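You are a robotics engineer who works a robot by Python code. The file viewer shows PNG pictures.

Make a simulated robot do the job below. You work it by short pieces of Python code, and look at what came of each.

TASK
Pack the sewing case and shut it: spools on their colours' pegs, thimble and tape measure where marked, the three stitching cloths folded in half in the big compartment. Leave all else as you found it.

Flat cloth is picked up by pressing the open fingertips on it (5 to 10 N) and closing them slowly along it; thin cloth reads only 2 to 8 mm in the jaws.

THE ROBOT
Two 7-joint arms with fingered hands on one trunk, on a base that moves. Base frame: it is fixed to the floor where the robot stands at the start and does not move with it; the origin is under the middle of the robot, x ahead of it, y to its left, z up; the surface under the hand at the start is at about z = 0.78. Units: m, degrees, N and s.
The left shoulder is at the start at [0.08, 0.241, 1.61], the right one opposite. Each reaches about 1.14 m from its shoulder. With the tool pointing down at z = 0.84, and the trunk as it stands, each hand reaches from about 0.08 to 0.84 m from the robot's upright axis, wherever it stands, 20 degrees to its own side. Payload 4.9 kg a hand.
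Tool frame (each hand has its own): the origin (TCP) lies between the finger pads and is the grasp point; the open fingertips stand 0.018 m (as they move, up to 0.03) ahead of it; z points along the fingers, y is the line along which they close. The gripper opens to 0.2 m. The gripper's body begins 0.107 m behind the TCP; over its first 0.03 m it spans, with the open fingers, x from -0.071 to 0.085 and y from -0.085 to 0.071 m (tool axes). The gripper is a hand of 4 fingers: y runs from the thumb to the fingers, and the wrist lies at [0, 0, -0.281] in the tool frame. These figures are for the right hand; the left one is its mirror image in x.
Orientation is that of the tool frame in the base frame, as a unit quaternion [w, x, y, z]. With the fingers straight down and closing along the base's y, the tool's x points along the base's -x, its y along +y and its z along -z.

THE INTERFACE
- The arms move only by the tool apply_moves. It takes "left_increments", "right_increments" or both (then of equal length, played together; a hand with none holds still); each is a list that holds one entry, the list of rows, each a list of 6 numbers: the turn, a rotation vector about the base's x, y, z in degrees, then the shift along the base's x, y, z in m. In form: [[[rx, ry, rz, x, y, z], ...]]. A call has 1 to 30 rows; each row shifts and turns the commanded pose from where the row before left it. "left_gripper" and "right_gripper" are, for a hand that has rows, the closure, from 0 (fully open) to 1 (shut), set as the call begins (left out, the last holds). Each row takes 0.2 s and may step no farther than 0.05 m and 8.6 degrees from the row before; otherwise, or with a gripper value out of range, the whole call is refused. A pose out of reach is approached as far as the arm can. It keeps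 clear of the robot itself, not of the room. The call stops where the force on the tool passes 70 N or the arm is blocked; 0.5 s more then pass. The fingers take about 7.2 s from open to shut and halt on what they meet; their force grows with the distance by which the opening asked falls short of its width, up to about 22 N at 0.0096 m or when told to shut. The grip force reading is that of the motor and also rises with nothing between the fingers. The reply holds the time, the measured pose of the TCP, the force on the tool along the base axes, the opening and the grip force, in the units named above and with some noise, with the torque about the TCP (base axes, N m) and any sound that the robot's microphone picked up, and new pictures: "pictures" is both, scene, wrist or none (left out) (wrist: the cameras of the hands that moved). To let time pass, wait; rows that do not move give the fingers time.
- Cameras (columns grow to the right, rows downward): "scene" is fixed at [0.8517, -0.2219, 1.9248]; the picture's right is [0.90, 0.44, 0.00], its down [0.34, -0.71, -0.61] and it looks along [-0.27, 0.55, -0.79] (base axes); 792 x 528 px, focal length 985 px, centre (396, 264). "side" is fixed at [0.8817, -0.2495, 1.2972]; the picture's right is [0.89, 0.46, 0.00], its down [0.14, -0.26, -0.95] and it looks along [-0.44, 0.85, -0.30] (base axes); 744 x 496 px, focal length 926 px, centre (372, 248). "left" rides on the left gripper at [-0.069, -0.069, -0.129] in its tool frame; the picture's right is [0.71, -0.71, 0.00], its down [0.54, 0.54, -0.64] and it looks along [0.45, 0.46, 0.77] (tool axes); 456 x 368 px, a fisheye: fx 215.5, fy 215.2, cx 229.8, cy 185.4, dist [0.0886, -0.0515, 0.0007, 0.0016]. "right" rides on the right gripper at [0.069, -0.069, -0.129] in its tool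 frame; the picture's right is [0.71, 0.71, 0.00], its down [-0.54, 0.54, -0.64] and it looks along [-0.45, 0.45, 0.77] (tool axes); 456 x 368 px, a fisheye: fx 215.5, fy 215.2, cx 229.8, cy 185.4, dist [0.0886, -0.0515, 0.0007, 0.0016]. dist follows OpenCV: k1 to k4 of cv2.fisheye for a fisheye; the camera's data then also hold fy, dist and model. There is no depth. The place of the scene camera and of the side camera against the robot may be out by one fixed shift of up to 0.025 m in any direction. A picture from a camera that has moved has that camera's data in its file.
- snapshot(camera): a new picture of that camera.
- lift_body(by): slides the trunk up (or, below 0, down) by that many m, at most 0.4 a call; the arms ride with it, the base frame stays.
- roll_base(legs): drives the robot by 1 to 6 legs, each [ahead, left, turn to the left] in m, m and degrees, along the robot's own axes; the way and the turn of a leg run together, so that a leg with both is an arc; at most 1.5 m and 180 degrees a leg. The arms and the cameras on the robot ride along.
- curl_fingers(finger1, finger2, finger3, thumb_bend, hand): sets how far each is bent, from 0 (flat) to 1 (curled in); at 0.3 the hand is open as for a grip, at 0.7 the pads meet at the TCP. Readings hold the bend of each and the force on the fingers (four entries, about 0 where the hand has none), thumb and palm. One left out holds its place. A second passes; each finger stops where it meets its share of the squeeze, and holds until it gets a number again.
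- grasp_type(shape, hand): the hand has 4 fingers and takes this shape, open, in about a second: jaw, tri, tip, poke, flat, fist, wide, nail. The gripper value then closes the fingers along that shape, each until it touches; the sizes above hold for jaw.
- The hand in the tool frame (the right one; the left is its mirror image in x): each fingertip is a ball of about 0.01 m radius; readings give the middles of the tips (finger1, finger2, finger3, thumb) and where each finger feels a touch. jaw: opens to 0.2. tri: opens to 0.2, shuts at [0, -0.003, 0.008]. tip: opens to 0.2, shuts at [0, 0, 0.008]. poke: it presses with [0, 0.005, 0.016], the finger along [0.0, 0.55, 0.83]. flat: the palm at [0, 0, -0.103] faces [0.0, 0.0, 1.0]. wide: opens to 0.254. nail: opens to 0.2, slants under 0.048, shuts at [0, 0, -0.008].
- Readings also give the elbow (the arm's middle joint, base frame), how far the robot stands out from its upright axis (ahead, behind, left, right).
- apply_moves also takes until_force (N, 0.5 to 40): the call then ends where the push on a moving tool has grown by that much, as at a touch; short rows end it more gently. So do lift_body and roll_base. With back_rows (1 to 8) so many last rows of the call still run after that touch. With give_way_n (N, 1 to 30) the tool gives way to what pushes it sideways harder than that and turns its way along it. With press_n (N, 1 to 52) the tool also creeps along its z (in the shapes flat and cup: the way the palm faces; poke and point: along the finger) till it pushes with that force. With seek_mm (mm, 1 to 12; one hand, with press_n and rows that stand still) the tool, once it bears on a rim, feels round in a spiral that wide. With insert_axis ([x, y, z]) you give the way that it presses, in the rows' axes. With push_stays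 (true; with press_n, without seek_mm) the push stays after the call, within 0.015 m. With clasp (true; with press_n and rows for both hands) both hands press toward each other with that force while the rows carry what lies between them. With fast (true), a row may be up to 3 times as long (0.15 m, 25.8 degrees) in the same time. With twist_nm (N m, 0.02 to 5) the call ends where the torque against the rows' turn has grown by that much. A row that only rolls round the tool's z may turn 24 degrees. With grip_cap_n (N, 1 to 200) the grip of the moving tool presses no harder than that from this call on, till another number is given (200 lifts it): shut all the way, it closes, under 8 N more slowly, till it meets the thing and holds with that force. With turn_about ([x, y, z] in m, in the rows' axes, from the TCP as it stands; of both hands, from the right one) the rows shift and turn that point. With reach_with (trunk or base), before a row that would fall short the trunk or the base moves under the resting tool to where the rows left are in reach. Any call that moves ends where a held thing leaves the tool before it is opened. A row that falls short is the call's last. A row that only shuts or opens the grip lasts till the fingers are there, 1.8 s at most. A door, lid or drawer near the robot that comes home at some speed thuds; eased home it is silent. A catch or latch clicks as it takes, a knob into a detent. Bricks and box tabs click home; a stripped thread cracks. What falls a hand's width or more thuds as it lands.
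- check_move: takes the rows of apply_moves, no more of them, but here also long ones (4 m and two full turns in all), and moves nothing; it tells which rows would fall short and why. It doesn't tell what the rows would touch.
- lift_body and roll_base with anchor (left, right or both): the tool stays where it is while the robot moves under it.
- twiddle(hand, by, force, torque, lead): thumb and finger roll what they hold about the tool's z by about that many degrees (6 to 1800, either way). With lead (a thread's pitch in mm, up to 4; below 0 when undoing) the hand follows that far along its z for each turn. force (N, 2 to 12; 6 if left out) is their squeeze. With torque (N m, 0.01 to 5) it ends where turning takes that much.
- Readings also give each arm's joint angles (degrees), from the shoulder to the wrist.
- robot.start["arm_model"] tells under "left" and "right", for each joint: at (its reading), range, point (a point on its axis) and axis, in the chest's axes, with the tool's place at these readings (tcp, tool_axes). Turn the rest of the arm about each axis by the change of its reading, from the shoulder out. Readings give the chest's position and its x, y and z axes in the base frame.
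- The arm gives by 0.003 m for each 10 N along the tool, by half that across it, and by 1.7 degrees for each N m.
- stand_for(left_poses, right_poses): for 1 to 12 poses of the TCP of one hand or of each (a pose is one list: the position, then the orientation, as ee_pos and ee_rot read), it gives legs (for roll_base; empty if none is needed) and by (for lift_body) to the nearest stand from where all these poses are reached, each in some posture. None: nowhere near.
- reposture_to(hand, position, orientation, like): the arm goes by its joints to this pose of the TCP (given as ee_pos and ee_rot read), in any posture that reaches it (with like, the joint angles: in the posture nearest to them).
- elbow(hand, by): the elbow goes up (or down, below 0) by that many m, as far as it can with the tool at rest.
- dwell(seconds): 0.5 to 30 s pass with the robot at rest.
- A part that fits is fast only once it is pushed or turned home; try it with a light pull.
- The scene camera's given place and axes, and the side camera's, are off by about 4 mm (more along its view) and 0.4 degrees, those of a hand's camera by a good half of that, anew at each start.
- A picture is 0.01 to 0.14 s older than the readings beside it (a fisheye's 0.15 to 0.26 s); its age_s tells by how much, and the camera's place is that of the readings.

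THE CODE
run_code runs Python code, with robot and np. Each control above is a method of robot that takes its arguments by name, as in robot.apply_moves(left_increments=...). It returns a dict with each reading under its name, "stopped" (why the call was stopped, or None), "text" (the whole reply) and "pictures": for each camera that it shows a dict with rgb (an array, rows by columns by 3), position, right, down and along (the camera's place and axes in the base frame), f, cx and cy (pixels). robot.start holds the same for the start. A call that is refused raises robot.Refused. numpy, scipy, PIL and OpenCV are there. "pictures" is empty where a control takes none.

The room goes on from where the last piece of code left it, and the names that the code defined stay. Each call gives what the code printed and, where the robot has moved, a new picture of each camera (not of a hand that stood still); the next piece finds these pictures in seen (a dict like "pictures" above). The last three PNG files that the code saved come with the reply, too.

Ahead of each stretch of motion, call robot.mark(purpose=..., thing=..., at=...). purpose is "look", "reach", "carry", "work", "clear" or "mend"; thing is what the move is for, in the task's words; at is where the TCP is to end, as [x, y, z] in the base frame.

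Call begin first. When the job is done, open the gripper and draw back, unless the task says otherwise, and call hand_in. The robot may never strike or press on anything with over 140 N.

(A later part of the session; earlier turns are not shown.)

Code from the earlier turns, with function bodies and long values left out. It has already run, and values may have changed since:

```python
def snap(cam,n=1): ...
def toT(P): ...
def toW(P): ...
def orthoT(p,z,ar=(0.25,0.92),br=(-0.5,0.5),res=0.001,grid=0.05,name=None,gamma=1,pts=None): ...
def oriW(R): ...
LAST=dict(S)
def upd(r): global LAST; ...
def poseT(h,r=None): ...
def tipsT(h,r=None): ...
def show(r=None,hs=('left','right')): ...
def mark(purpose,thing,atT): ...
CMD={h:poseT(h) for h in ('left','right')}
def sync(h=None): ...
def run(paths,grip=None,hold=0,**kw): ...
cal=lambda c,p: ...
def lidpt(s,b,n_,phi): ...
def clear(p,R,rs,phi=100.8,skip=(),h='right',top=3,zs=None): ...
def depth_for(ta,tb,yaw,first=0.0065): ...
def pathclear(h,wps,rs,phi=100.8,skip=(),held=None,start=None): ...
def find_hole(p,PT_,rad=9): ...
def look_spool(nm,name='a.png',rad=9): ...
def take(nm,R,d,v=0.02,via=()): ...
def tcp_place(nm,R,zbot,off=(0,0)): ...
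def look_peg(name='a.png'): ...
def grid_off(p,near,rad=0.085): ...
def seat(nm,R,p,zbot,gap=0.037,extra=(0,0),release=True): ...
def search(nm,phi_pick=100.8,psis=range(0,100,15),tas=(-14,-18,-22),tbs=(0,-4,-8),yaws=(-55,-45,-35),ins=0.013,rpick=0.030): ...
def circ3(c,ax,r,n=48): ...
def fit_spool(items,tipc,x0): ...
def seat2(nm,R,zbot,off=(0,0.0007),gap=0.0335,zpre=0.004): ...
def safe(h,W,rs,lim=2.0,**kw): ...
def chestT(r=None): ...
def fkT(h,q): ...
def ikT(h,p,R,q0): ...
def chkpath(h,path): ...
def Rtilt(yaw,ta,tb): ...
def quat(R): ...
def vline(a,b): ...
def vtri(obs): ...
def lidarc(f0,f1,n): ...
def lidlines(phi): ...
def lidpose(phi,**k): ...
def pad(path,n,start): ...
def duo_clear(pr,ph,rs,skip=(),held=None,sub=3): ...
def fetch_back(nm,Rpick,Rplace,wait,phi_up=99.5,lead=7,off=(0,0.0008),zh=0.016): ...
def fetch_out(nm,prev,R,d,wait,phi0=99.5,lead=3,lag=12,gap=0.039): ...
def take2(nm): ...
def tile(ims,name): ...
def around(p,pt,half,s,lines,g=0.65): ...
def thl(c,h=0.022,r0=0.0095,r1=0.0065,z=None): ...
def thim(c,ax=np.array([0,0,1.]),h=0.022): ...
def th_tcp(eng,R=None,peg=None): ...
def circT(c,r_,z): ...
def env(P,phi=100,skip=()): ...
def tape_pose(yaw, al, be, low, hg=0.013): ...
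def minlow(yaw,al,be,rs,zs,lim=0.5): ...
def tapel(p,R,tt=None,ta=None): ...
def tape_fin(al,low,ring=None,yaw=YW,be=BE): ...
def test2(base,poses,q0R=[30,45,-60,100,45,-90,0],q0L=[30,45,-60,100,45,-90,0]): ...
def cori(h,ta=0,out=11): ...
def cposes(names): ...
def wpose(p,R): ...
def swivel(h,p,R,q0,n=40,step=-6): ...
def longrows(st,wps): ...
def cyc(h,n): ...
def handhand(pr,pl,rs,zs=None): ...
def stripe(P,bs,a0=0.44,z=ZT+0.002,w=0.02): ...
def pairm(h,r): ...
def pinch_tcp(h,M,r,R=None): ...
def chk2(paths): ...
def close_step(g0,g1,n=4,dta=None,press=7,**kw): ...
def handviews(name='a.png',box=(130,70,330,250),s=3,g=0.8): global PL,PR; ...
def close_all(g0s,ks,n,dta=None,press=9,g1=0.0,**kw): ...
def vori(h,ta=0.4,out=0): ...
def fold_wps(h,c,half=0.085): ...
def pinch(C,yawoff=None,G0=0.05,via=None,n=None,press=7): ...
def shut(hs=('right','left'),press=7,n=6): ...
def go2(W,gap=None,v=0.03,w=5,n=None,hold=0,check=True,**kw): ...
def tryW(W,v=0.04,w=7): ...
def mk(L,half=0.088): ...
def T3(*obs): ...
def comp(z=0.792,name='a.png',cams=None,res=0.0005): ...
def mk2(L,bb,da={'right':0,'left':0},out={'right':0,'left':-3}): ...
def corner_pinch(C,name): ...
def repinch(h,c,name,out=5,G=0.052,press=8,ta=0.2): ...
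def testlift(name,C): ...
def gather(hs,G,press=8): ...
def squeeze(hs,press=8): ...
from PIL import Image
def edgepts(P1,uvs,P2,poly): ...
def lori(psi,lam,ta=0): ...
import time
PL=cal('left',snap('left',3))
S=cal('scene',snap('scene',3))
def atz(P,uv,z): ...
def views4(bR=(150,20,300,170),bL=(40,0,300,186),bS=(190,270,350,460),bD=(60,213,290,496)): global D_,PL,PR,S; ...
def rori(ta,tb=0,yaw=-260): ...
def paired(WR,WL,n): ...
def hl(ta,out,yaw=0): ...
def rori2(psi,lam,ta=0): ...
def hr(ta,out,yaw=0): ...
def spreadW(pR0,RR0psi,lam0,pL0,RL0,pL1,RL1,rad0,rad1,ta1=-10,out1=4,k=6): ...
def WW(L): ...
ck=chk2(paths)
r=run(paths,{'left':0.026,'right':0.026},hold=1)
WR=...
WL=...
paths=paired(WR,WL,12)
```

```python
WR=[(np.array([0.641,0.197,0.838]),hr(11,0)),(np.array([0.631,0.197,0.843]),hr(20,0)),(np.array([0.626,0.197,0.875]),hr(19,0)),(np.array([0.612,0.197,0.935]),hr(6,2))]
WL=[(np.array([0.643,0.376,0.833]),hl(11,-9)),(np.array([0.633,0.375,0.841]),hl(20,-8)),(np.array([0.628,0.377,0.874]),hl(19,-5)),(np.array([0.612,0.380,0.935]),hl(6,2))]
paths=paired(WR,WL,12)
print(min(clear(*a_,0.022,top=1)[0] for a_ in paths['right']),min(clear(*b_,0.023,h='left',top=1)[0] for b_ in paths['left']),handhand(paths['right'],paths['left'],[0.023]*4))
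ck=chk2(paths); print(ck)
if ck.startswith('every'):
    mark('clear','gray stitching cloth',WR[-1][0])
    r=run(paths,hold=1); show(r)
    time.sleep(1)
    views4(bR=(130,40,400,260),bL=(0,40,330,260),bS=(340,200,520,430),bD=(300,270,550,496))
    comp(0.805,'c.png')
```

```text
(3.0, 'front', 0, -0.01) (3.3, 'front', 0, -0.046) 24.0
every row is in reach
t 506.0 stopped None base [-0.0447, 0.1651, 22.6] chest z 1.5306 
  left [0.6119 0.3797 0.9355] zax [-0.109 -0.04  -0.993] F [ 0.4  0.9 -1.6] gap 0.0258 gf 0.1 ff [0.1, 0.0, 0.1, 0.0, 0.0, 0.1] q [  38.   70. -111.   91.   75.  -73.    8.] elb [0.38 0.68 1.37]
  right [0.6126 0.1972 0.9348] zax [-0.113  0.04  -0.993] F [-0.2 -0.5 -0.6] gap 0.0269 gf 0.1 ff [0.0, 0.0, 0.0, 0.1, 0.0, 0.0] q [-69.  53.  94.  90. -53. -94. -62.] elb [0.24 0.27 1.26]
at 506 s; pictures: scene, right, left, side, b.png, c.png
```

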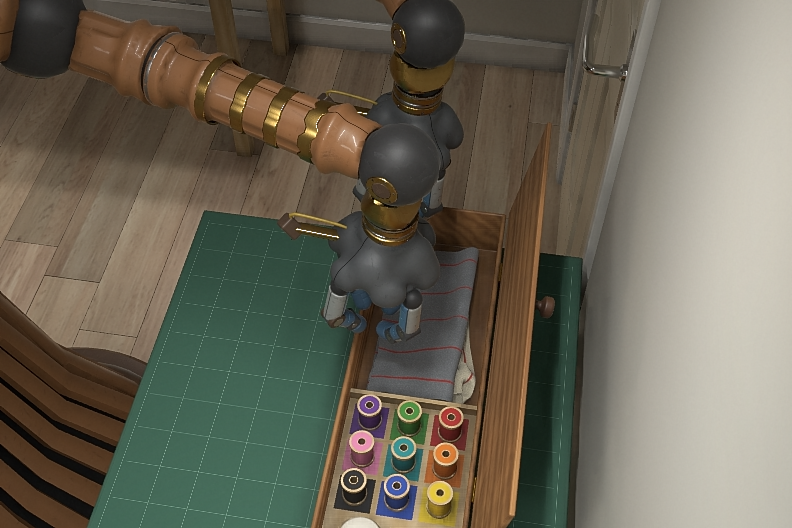

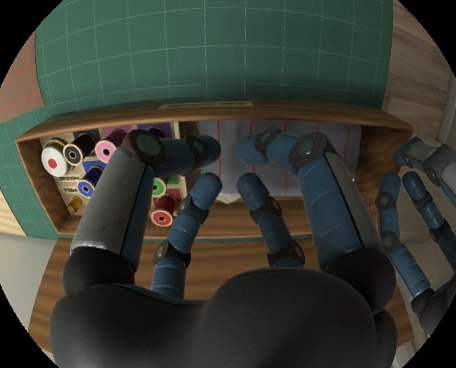

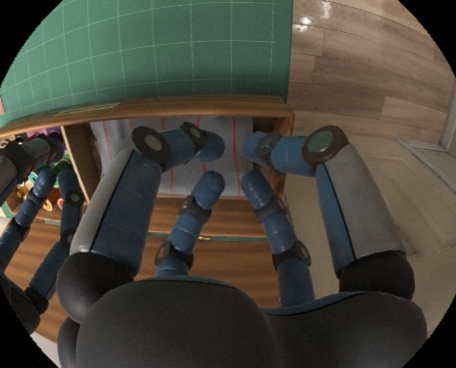

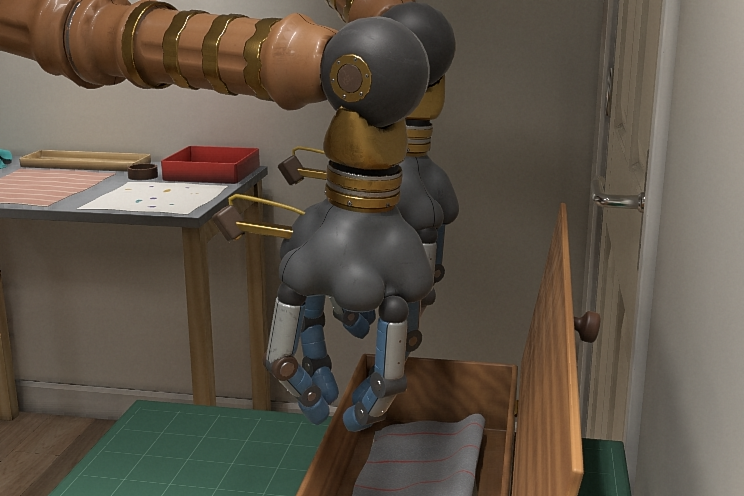

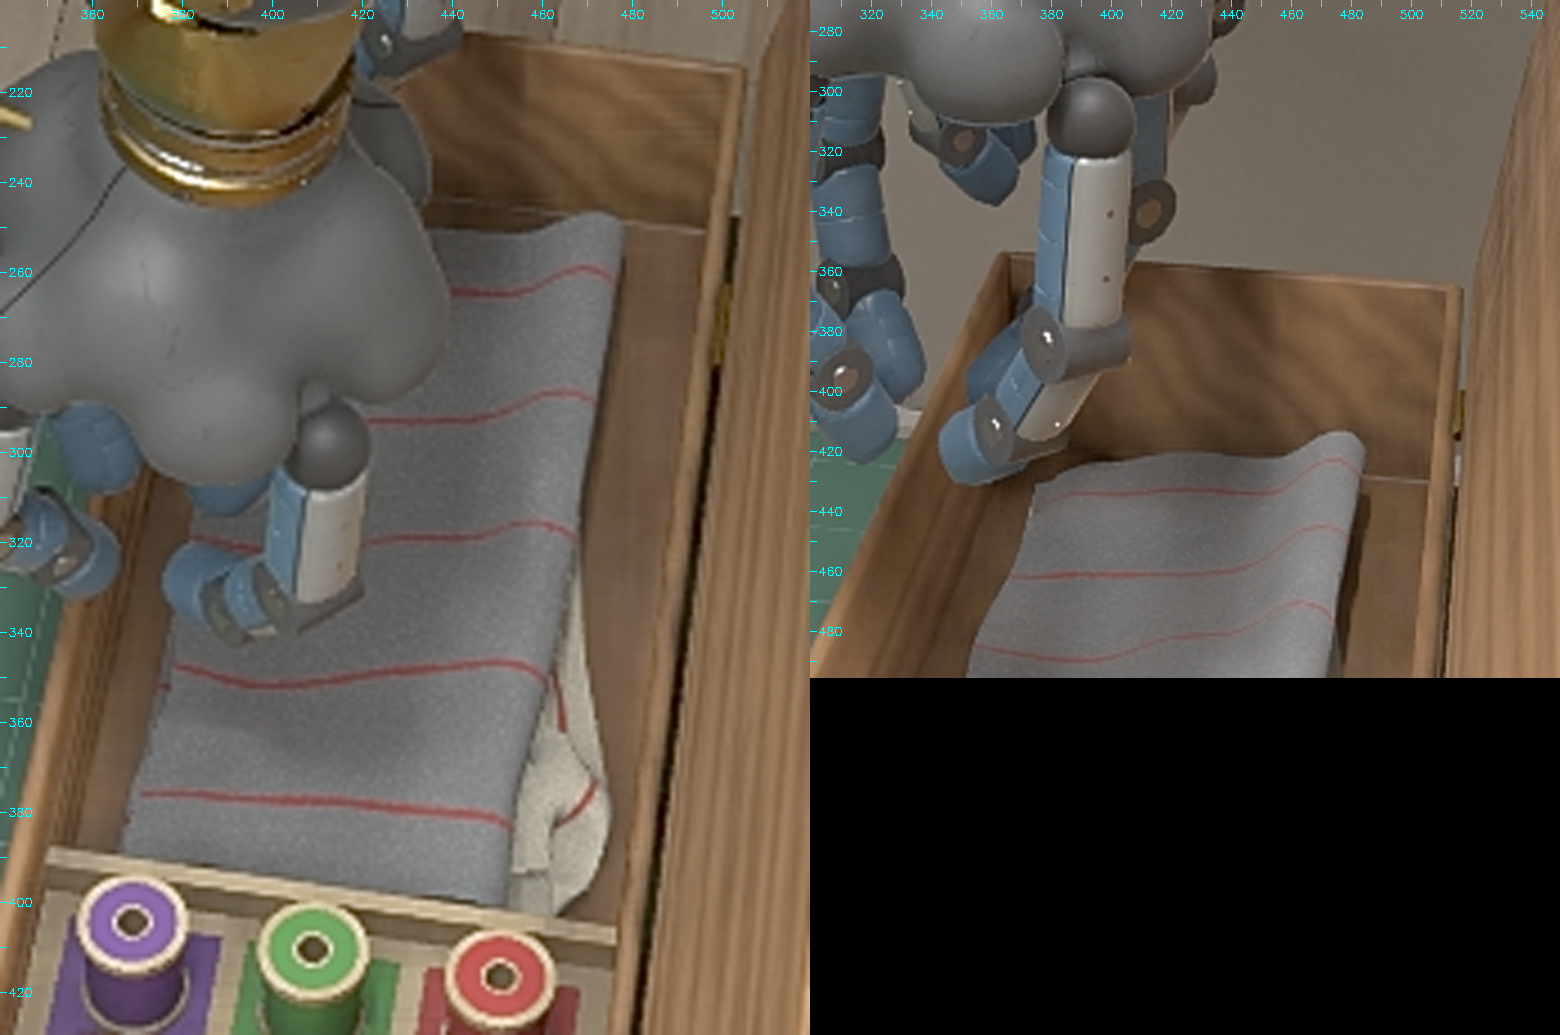

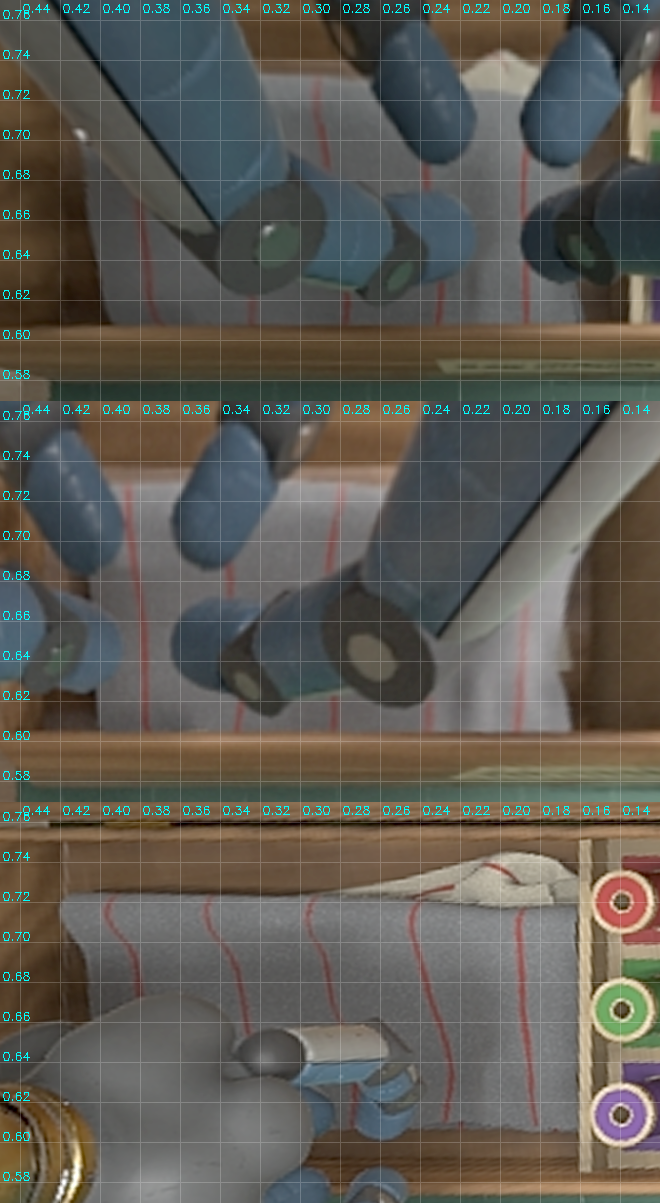

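```python
def pose7(p,R): return [float(x) for x in toW(np.array(p))]+[float(x) for x in quat(oriW(R))]
print(pose7(*poseT('right')),LAST['right_ee_pos'],LAST['right_ee_rot'])
PRs=[((0.35,-0.305,0.80),cori('right',0,9)),((0.45,-0.2,0.98),hr(-10,2)),((0.61,0.2,1.05),hr(-10,2)),((0.72,0.2,0.89),hr(-26,1)),((0.65,0.197,0.84),hr(5,0))]
PLs=[((0.35,-0.13,0.80),cori('left',0,9)),((0.45,-0.025,0.98),hl(-10,2)),((0.61,0.375,1.05),hl(-10,2)),((0.72,0.375,0.89),hl(-26,1)),((0.65,0.372,0.835),hl(5,-5))]
o=robot.stand_for(left_poses=[pose7(*x) for x in PLs],right_poses=[pose7(*x) for x in PRs]); print(o['text'] if isinstance(o,dict) and 'text' in o else o)
poses=[('R%d'%i,'right',*x) for i,x in enumerate(PRs)]+[('L%d'%i,'left',*x) for i,x in enumerate(PLs)]
for base in [(0.005,0.0,5.9,1.48),(0.005,-0.04,10,1.45)]:
    print(base); test2(base,poses,q0R=[45,55,-100,100,45,-80,20],q0L=[45,55,-100,100,45,-80,20])
orthoT(S,0.785,(0.28,0.62),(-0.40,0.0),0.0005,0.02,'a.png',gamma=0.8);
```

```text
[0.5301, 0.3649, 0.9348, -0.05664048414533518, 0.09986650371956743, 0.9931770166259967, -0.020443841040675557] [0.5301, 0.3649, 0.9348] [-0.059, 0.243, 0.968, -0.012]
legs: []
by: -0.2
(0.005, 0.0, 5.9, 1.48)
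  R0         err 0.0 0.0 [  95.   69. -144.  123.   43.  -57.   10.] [ 0.14 -0.64  1.28]
  R1         err 0.0 0.0 [  71.   74. -124.  140.   44.  -79.   39.] [ 0.32 -0.61  1.34]
  R2         err 0.0 0.0 [   7.   54.  -73.   95.   44. -103.   35.] [ 0.48 -0.2   1.23]
  R3         err 0.0 0.0 [  1.  41. -66.  74.  13. -82.  22.] [ 0.41 -0.17  1.15]
  R4         err 0.0 0.0 [ -4.  49. -66.  55.  48. -86.  14.] [ 0.44 -0.14  1.2 ]
  L0         err 0.0 0.0 [  22.   34. -109.  104.   33.  -82.   40.] [0.29 0.32 1.11]
  L1         err 0.0 0.0 [  28.   45.  -98.  123.   37. -104.   38.] [0.34 0.38 1.16]
  L2         err 0.0 0.0 [ 67.  58. -87. 113.  57. -94. -10.] [0.21 0.59 1.25]
  L3         err 0.0 0.0 [ 63.  45. -92.  93.  35. -67. -19.] [0.21 0.52 1.16]
  L4         err 0.0 0.0 [ 48.  51. -91.  77.  50. -88. -18.] [0.3 0.5 1.2]
(0.005, -0.04, 10, 1.45)
  R0         err 0.0 0.0 [ 101.   67. -144.  129.   40.  -63.   14.] [ 0.14 -0.67  1.24]
  R1         err 1.0 0.4 [  62.   86. -126.  144.   48.  -73.   56.] [ 0.42 -0.6   1.39]
  R2         err 0.0 0.0 [   6.   56.  -70.   94.   46. -106.   38.] [ 0.5  -0.2   1.21]
  R3         err 0.0 0.0 [  1.  42. -63.  76.  13. -86.  24.] [ 0.43 -0.18  1.13]
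  R4         err 0.0 0.0 [ -3.  50. -64.  58.  48. -89.  17.] [ 0.46 -0.15  1.17]
  L0         err 0.0 0.0 [  23.   39. -111.  109.   37.  -83.   40.] [0.29 0.32 1.1 ]
  L1         err 0.0 0.0 [  28.   49.  -97.  126.   42. -105.   36.] [0.33 0.38 1.15]
  L2         err 0.0 0.0 [  61.   56.  -79.  109.   56. -100.  -17.] [0.2  0.55 1.21]
  L3         err 0.0 0.0 [ 57.  39. -78.  91.  33. -73. -30.] [0.19 0.46 1.11]
  L4         err 0.0 0.0 [ 43.  48. -79.  75.  44. -94. -26.] [0.27 0.45 1.16]
at 506 s; pictures: scene, side, a.png
```

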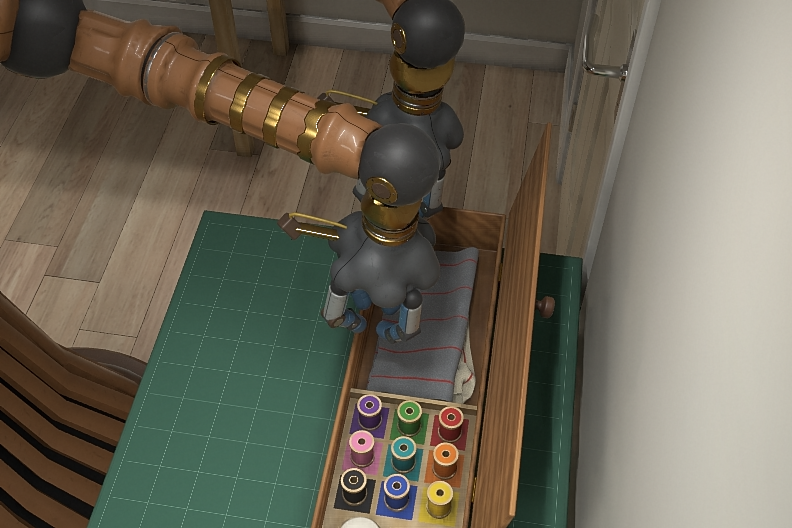

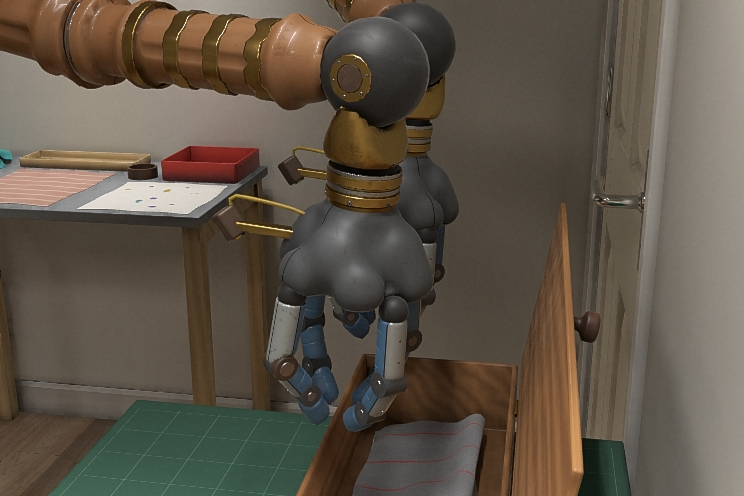

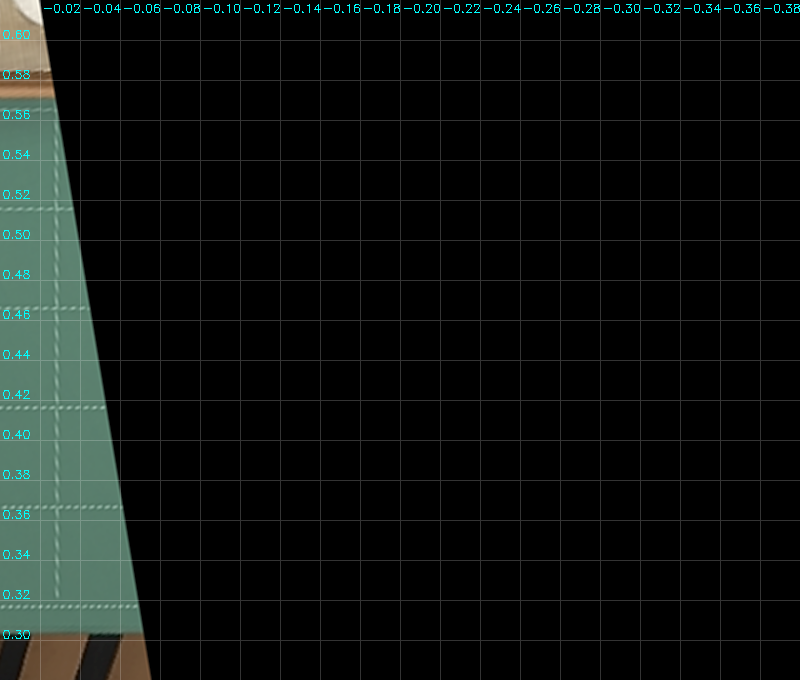

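```python
mark('reach','brown stitching cloth',[0.61,0.04,0.935])
r=upd(robot.roll_base(legs=[[-0.018,-0.159,0]])); sync(); show(r)
print(np.round(toT(np.array([*r['robot x, y, heading'][:2],0])),4))
PR=cal('right',snap('right',3))
orthoT(PR,0.785,(0.28,0.62),(-0.42,0.0),0.0005,0.02,'a.png',gamma=0.8);
```

```text
t 508.0 stopped None base [-0.0013, 0.01, 22.6] chest z 1.5306 
  left [0.6097 0.2212 0.9357] zax [-0.11  -0.038 -0.993] F [ 0.4 -0.  -1.3] gap 0.0258 gf 0.1 ff [0.0, 0.1, 0.1, 0.0, 0.0, 0.1] q [  38.   70. -111.   91.   75.  -73.    8.] elb [0.38 0.52 1.37]
  right [0.6109 0.0386 0.9348] zax [-0.113  0.039 -0.993] F [ 1.   1.  -0.1] gap 0.0269 gf 0.1 ff [0.1, 0.0, 0.1, 0.0, 0.1, 0.0] q [-69.  53.  94.  90. -53. -94. -62.] elb [0.24 0.12 1.26]
[0.0016 0.01   0.    ]
at 508 s; pictures: scene, right, left, side, a.png
```

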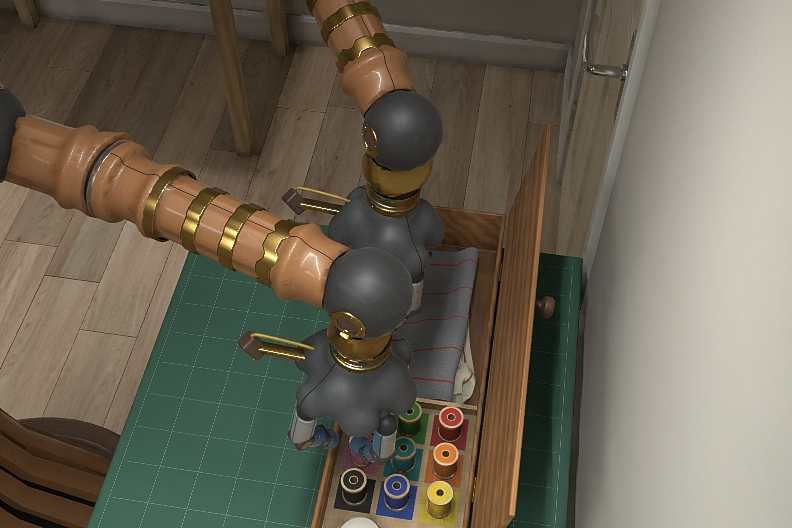

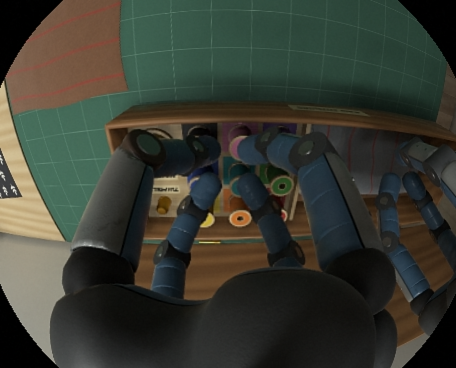

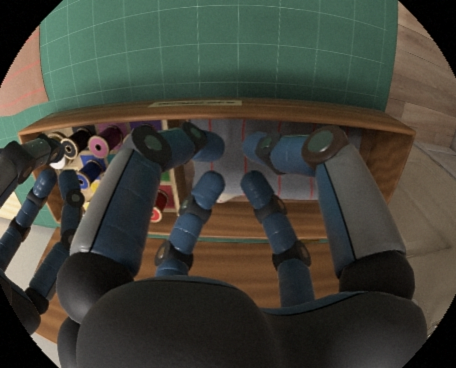

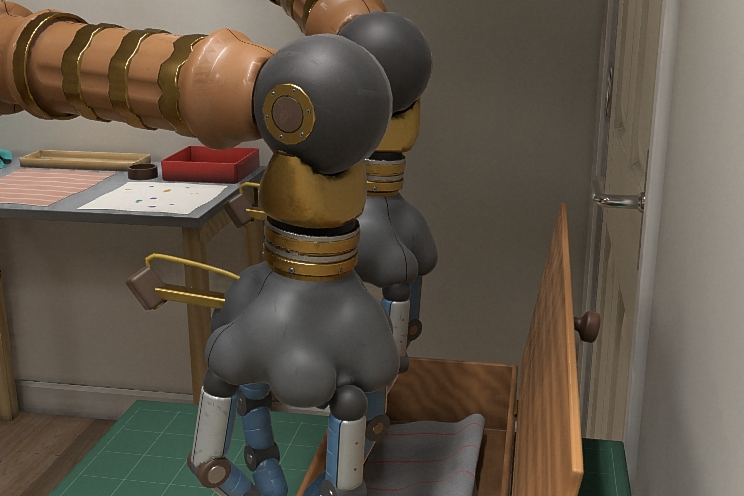

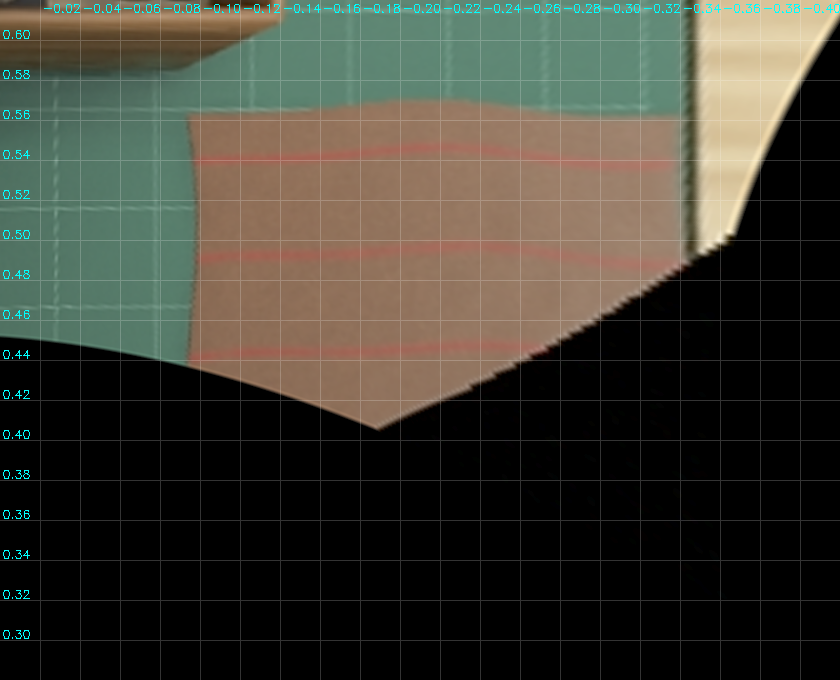

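```python
sync()
A=[((0.50,-0.16,0.93),hr(0,6)),((0.355,-0.30,0.86),cori('right',0,9)),((0.35,-0.305,0.80),cori('right',0,9)),((0.37,-0.29,0.86),hr(-2,2)),((0.45,-0.22,0.98),hr(-8,2)),((0.53,-0.08,1.08),hr(-12,2)),((0.61,0.2,1.10),hr(-12,2)),((0.605,0.2,1.01),hr(-10,2)),((0.72,0.2,0.89),hr(-26,1)),((0.65,0.197,0.845),hr(5,0))]
B=[((0.50,0.04,0.93),hl(0,6)),((0.355,-0.125,0.86),cori('left',0,9)),((0.35,-0.13,0.80),cori('left',0,9)),((0.37,-0.115,0.86),hl(-2,2)),((0.45,-0.045,0.98),hl(-8,2)),((0.53,0.095,1.08),hl(-12,2)),((0.61,0.375,1.10),hl(-12,2)),((0.605,0.375,1.01),hl(-10,2)),((0.72,0.375,0.89),hl(-26,1)),((0.65,0.372,0.835),hl(5,-5))]
print(robot.check_move(right_increments=[longrows(CMD['right'],A)],left_increments=[longrows(CMD['left'],B)])['text'][:900])
```

```text
every row is in reach
left fingertips at the last pose, as now bent (base frame): [[0.504, 0.524, 0.827], [0.535, 0.533, 0.824], [0.526, 0.565, 0.827], [0.495, 0.555, 0.83]]
right fingertips at the last pose, as now bent (base frame): [[0.546, 0.386, 0.838], [0.576, 0.396, 0.836], [0.585, 0.365, 0.836], [0.554, 0.356, 0.838]]
at 508 s; pictures: scene, side
```

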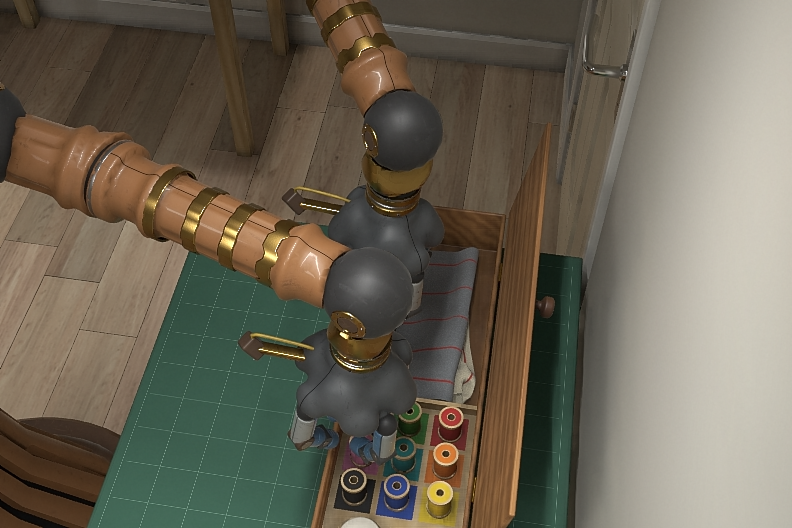

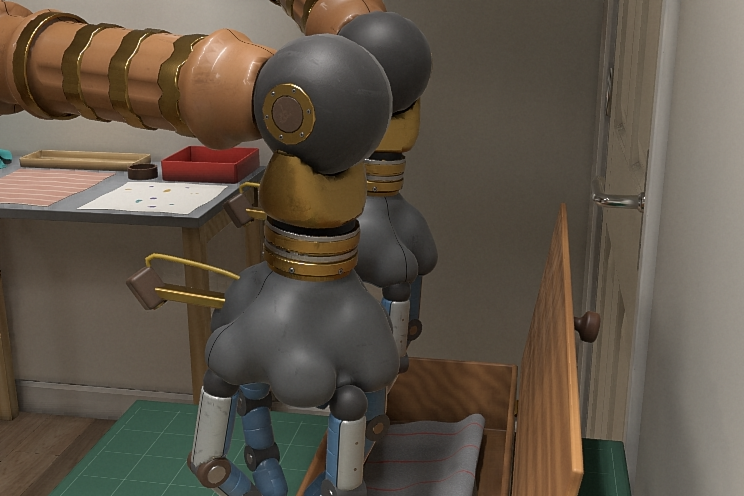

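```python
sync(); G=0.062
WR=[(np.array([0.50,-0.16,0.925]),hr(0,6)),(np.array([0.362,-0.295,0.86]),cori('right',0.3,9))]
WL=[(np.array([0.50,0.03,0.925]),hl(0,6)),(np.array([0.362,-0.135,0.86]),cori('left',0.3,9))]
paths=paired(WR,WL,16)
ck=chk2(paths); print(ck,handhand(paths['right'],paths['left'],[G/2+0.01]*4),min(clear(*a_,0.04,top=1)[0] for a_ in paths['right']),min(clear(*b_,0.04,h='left',top=1)[0] for b_ in paths['left']))
if ck.startswith('every'):
    mark('reach','brown stitching cloth',WR[-1][0])
    r=run(paths,{'left':G,'right':G},hold=1); show(r)
    handviews('b.png',box=(60,0,400,260),s=2.4)
    Image.fromarray(np.vstack([orthoT(P,0.7845,(0.28,0.44),(-0.38,-0.06),0.0003,0.02,gamma=0.8) for P in (PR,PL)])).save('a.png')
```

```text
every row is in reach 42.1 (42.9, 'rwall', 2, 0.008) (42.6, 'front', 2, 0.008)
t 512.5 stopped None base [-0.0014, 0.0102, 22.6] chest z 1.5308 
  left [ 0.3628 -0.1344  0.8597] zax [-0.004 -0.155 -0.988] F [-1.2 -1.1 -0.3] gap 0.0611 gf 0.0 ff [0.0, 0.0, 0.0, 0.0, 0.0, 0.1] q [  10.   50. -112.  101.   45.  -72.   52.] elb [0.38 0.31 1.23]
  right [ 0.3619 -0.2954  0.8607] zax [-0.004  0.16  -0.987] F [ 0.1 -0.6  0.5] gap 0.0634 gf 0.2 ff [0.0, 0.0, 0.1, 0.0, 0.1, 0.0] q [ -78.   37.  139.  123.  -19. -101. -107.] elb [0.15 0.02 1.15]
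at 513 s; pictures: scene, right, left, side, b.png, a.png
```

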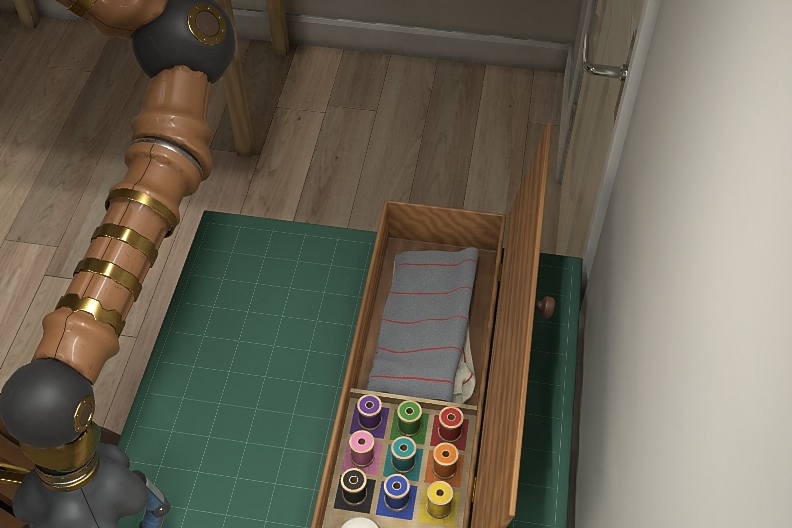

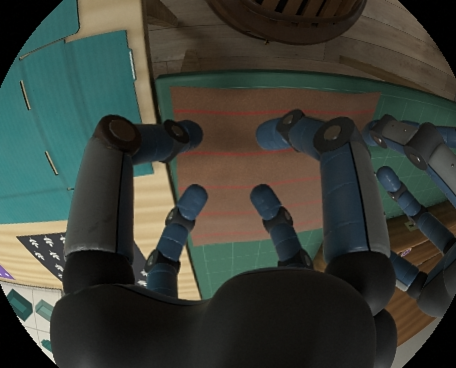

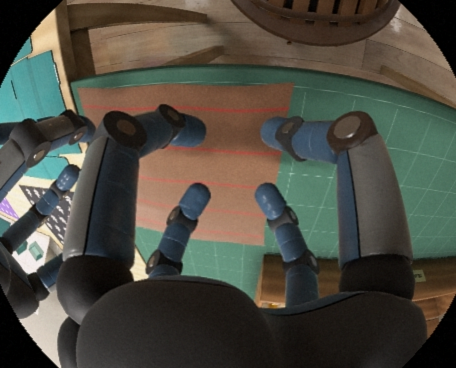

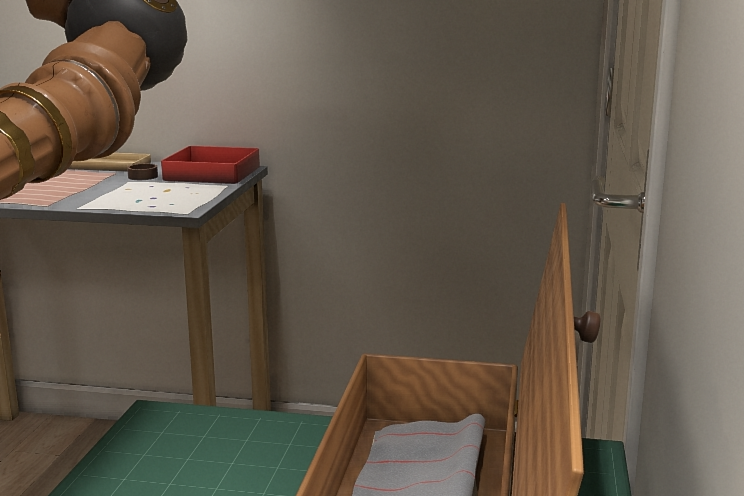

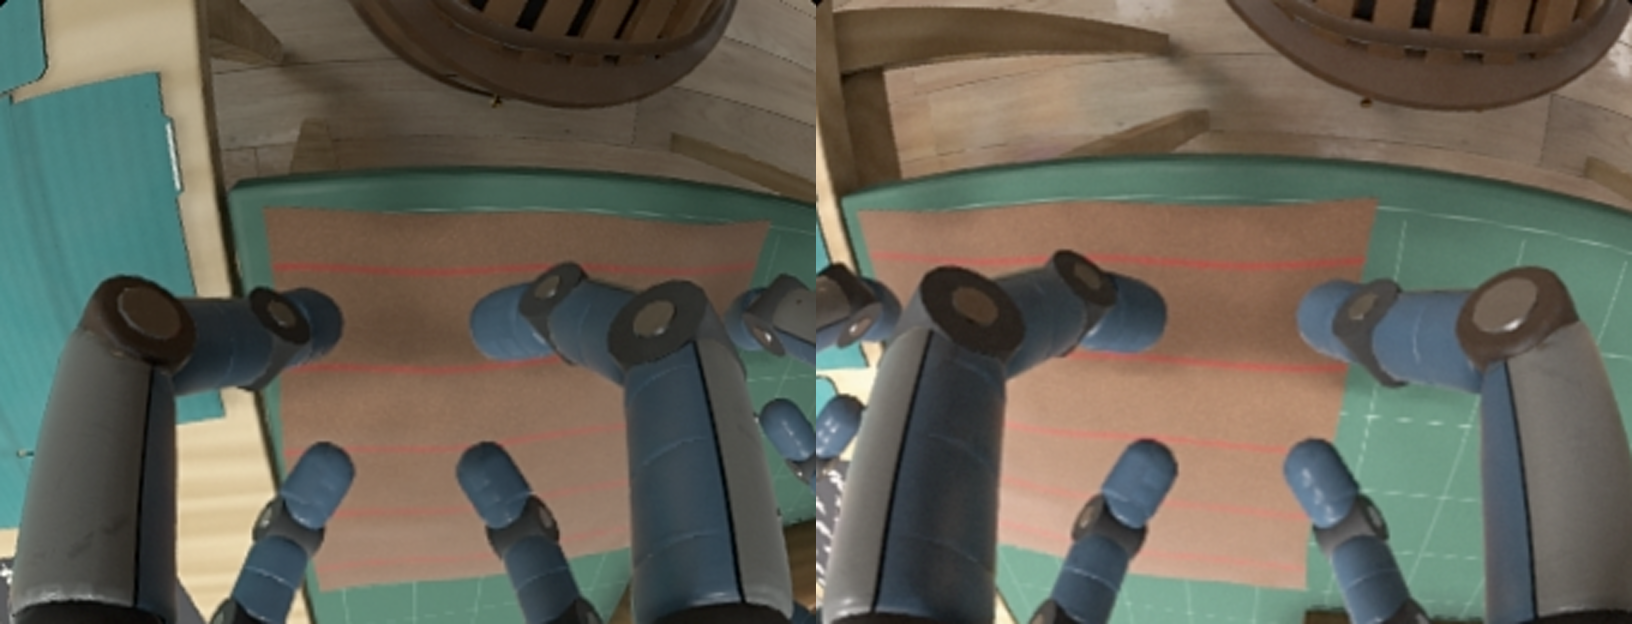

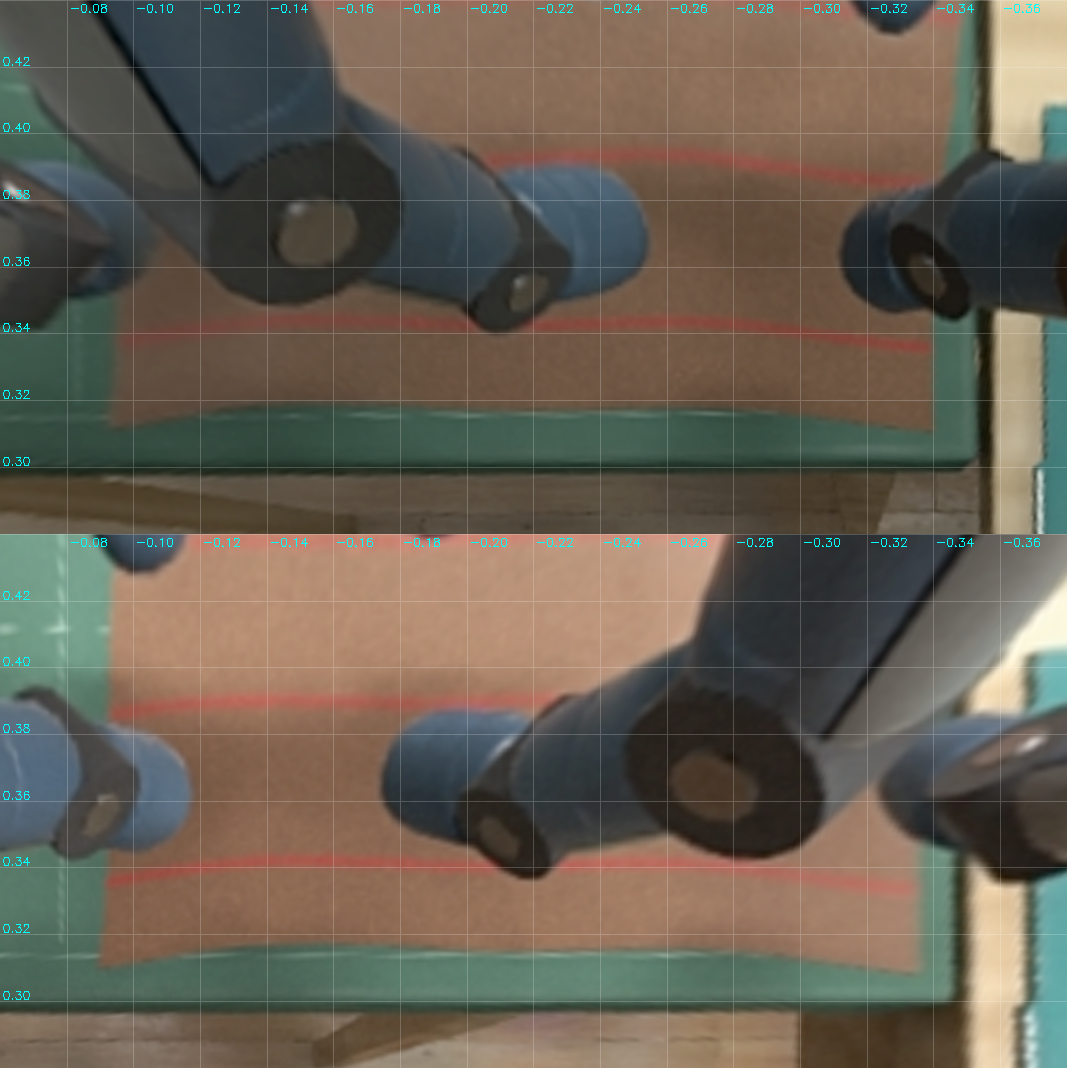

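```python
sync(); hs=('left','right')
tg={}
for h,bp in (('right',-0.326),('left',-0.105)):
    p,R=pinch_tcp(h,[0.354,bp,0.7935],G/2+0.01,vori(h,0.3,9)); tg[h]=(p,R); print(h,np.round(p,4))
mark('reach','brown stitching cloth',tg['right'][0])
r=go2({h:[(tg[h][0]+[0,0,0.012],tg[h][1]),tg[h]] for h in hs},v=0.016)
if not r['stopped']:
    r=run({h:[CMD[h]]*4 for h in hs},press_n=8); show(r)
    for h in hs: print(np.round(tipsT(h),4).tolist())
    mark('work','brown stitching cloth (pinch up)',CMD['right'][0])
    r=gather(hs,G)
    handviews('b.png',box=(110,50,350,260),s=3.2)
```

```text
right [ 0.3541 -0.2986  0.8059]
left [ 0.3541 -0.1324  0.8059]
t 514.5 stopped None base [-0.0014, 0.0102, 22.6] chest z 1.5299 
  left [ 0.3533 -0.1321  0.8063] zax [-0.004 -0.155 -0.988] F [-1.1 -0.6 -0.3] gap 0.0611 gf 0.0 ff [0.0, 0.1, 0.0, 0.0, 0.0, 0.0] q [   9.   47. -115.   96.   42.  -68.   52.] elb [0.37 0.31 1.21]
  right [ 0.3538 -0.2982  0.8056] zax [-0.005  0.151 -0.988] F [-0.9  0.5 -0.4] gap 0.0634 gf 0.1 ff [0.0, 0.0, 0.0, 0.0, 0.1, 0.0] q [ -78.   36.  143.  116.  -17.  -94. -108.] elb [0.15 0.02 1.15]
t 515.8 stopped None base [-0.0014, 0.0102, 22.6] chest z 1.5299 
  left [ 0.3533 -0.1325  0.8039] zax [-0.003 -0.149 -0.989] F [-1.4  0.7  7.3] gap 0.063 gf 0.1 ff [0.0, 0.0, 0.0, 0.1, 0.0, 0.1] q [   9.   47. -114.   95.   42.  -68.   52.] elb [0.37 0.3  1.21]
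  right [ 0.3533 -0.2981  0.8024] zax [-0.01   0.146 -0.989] F [-1.9 -1.7  6.1] gap 0.0611 gf 0.1 ff [0.0, 0.0, 0.0, 0.0, 0.8, 0.0] q [ -78.   36.  143.  116.  -18.  -93. -108.] elb [0.15 0.02 1.15]
[[0.3244, -0.1621, 0.7999], [0.3822, -0.1626, 0.8005], [0.3822, -0.1044, 0.7924], [0.3246, -0.1055, 0.7918]]
[[0.3287, -0.2727, 0.8], [0.3782, -0.2727, 0.7998], [0.3787, -0.3221, 0.7918], [0.3263, -0.3232, 0.7917]]
t 517.7 stopped None base [-0.0014, 0.0102, 22.6] chest z 1.5301 
  left [ 0.3516 -0.1194  0.7983] zax [-0.008 -0.152 -0.988] F [-2.9  1.   6. ] gap 0.0353 gf 7.6 ff [0.0, 0.0, 0.0, 0.1, 0.0, 0.0] q [  11.   46. -116.   96.   42.  -67.   51.] elb [0.36 0.32 1.21]
  right [ 0.3534 -0.3105  0.7979] zax [-0.007  0.148 -0.989] F [-1.6  0.5  6.9] gap 0.0283 gf 7.0 ff [0.1, 0.0, 0.0, 0.0, 4.2, 0.0] q [ -77.   35.  142.  115.  -17.  -94. -108.] elb [0.16 0.01 1.14]
left [[-0.0175, -0.0005, 0.0031], [-0.0007, 0.0157, 0.0042], [0.0182, 0.0004, 0.0037], [0.0005, -0.0212, 0.004]] [[0.3647, -0.1074, 0.7926], [0.3368, -0.1049, 0.7921]] None
right [[0.0143, 0.0, 0.0028], [-0.0002, 0.0157, 0.0044], [-0.0147, -0.0004, 0.0028], [-0.0002, -0.0174, 0.004]] [[0.3634, -0.3207, 0.7935], [0.3411, -0.3222, 0.7922]] [None, None, None, [-0.006, -0.017, 0.0166]]
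at 518 s; pictures: scene, right, left, side, b.png
```

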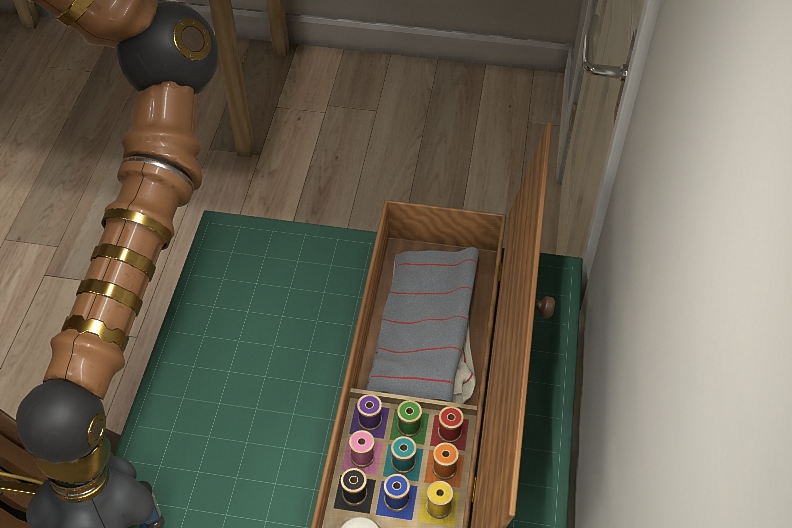

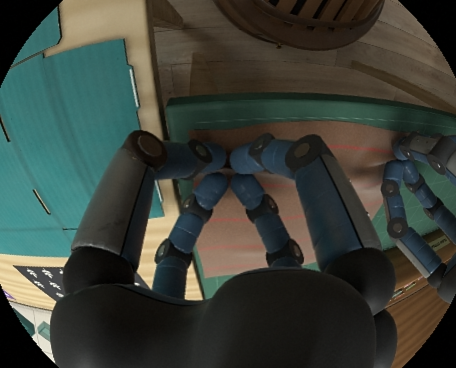

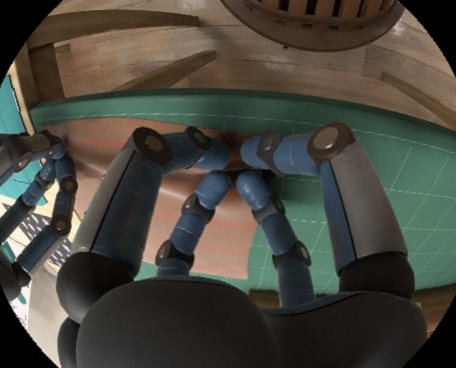

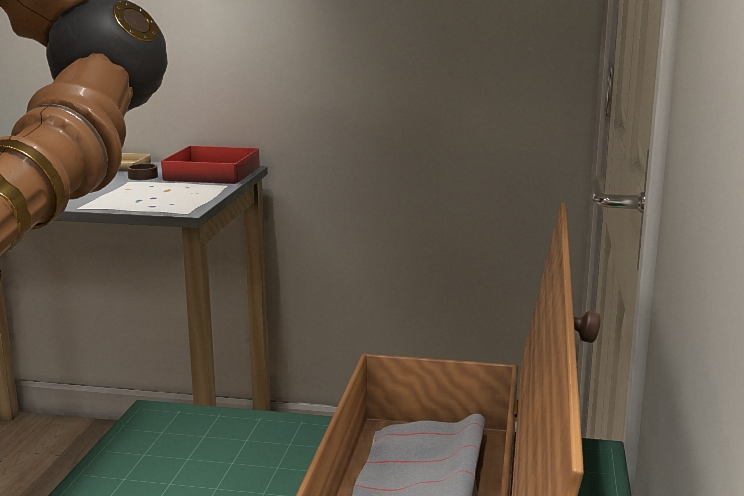

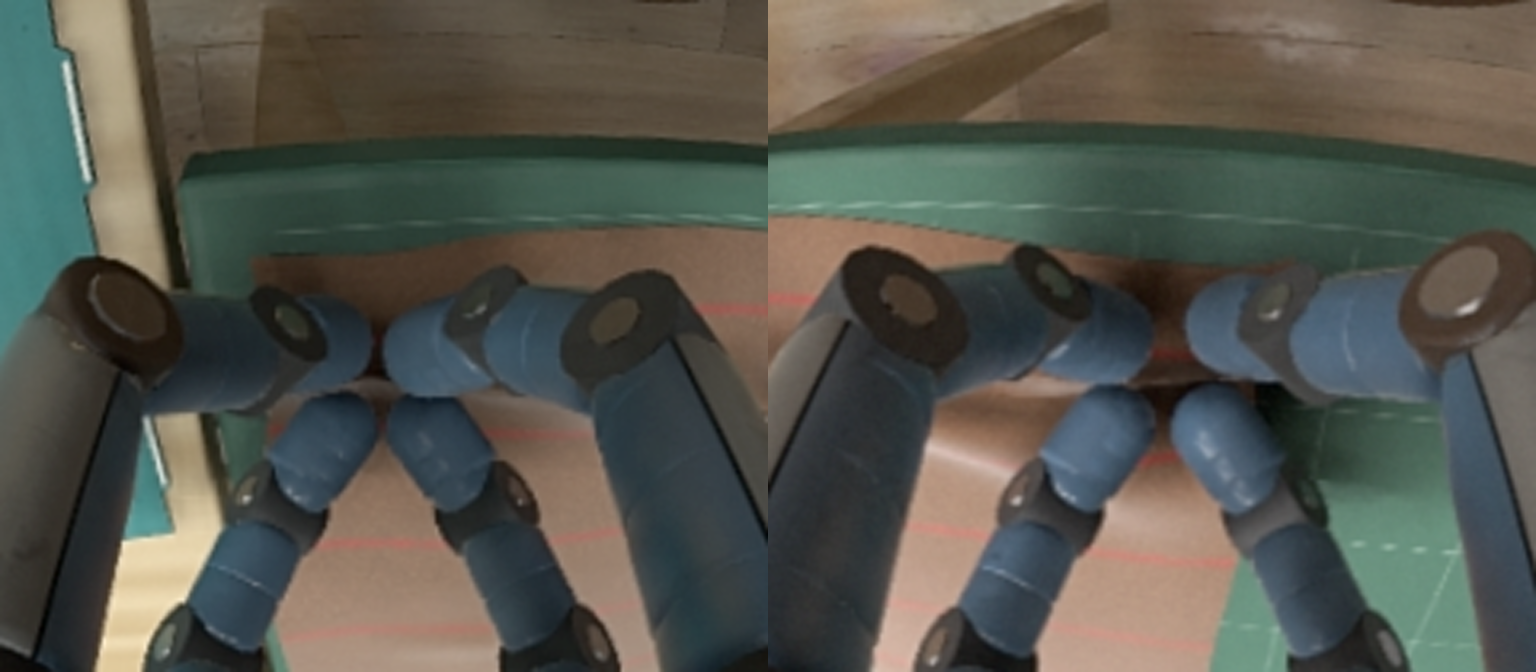

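```python
r=squeeze(hs)
handviews('a.png',box=(160,110,300,220),s=5.5,g=0.6)
```

```text
t 518.9 stopped None base [-0.0013, 0.0103, 22.6] chest z 1.5301 
  left [ 0.3536 -0.1188  0.7956] zax [ 0.002 -0.108 -0.994] F [0.1 0.7 7.3] gap 0.0286 gf 22.4 ff [0.0, 0.1, 0.0, 0.0, 0.0, 0.1] q [   9.   46. -115.   94.   42.  -69.   51.] elb [0.36 0.3  1.21]
  right [ 0.3536 -0.3116  0.7961] zax [ 0.001  0.111 -0.994] F [-3.  -0.2 10.5] gap 0.0244 gf 21.5 ff [0.0, 0.0, 0.1, 0.0, 0.0, 0.0] q [ -78.   36.  143.  115.  -18.  -91. -108.] elb [0.15 0.01 1.15]
[[-0.0071, -0.0023, -0.0008], [0.0005, 0.0103, 0.0006], [0.0113, 0.0016, 0.0013], [0.0001, -0.0145, 0.0022]]
[[0.0074, -0.0016, -0.0004], [-0.0002, 0.0104, 0.0018], [-0.0117, 0.0017, 0.002], [-0.0002, -0.0126, 0.0029]]
at 519 s; pictures: scene, right, left, side, a.png
```

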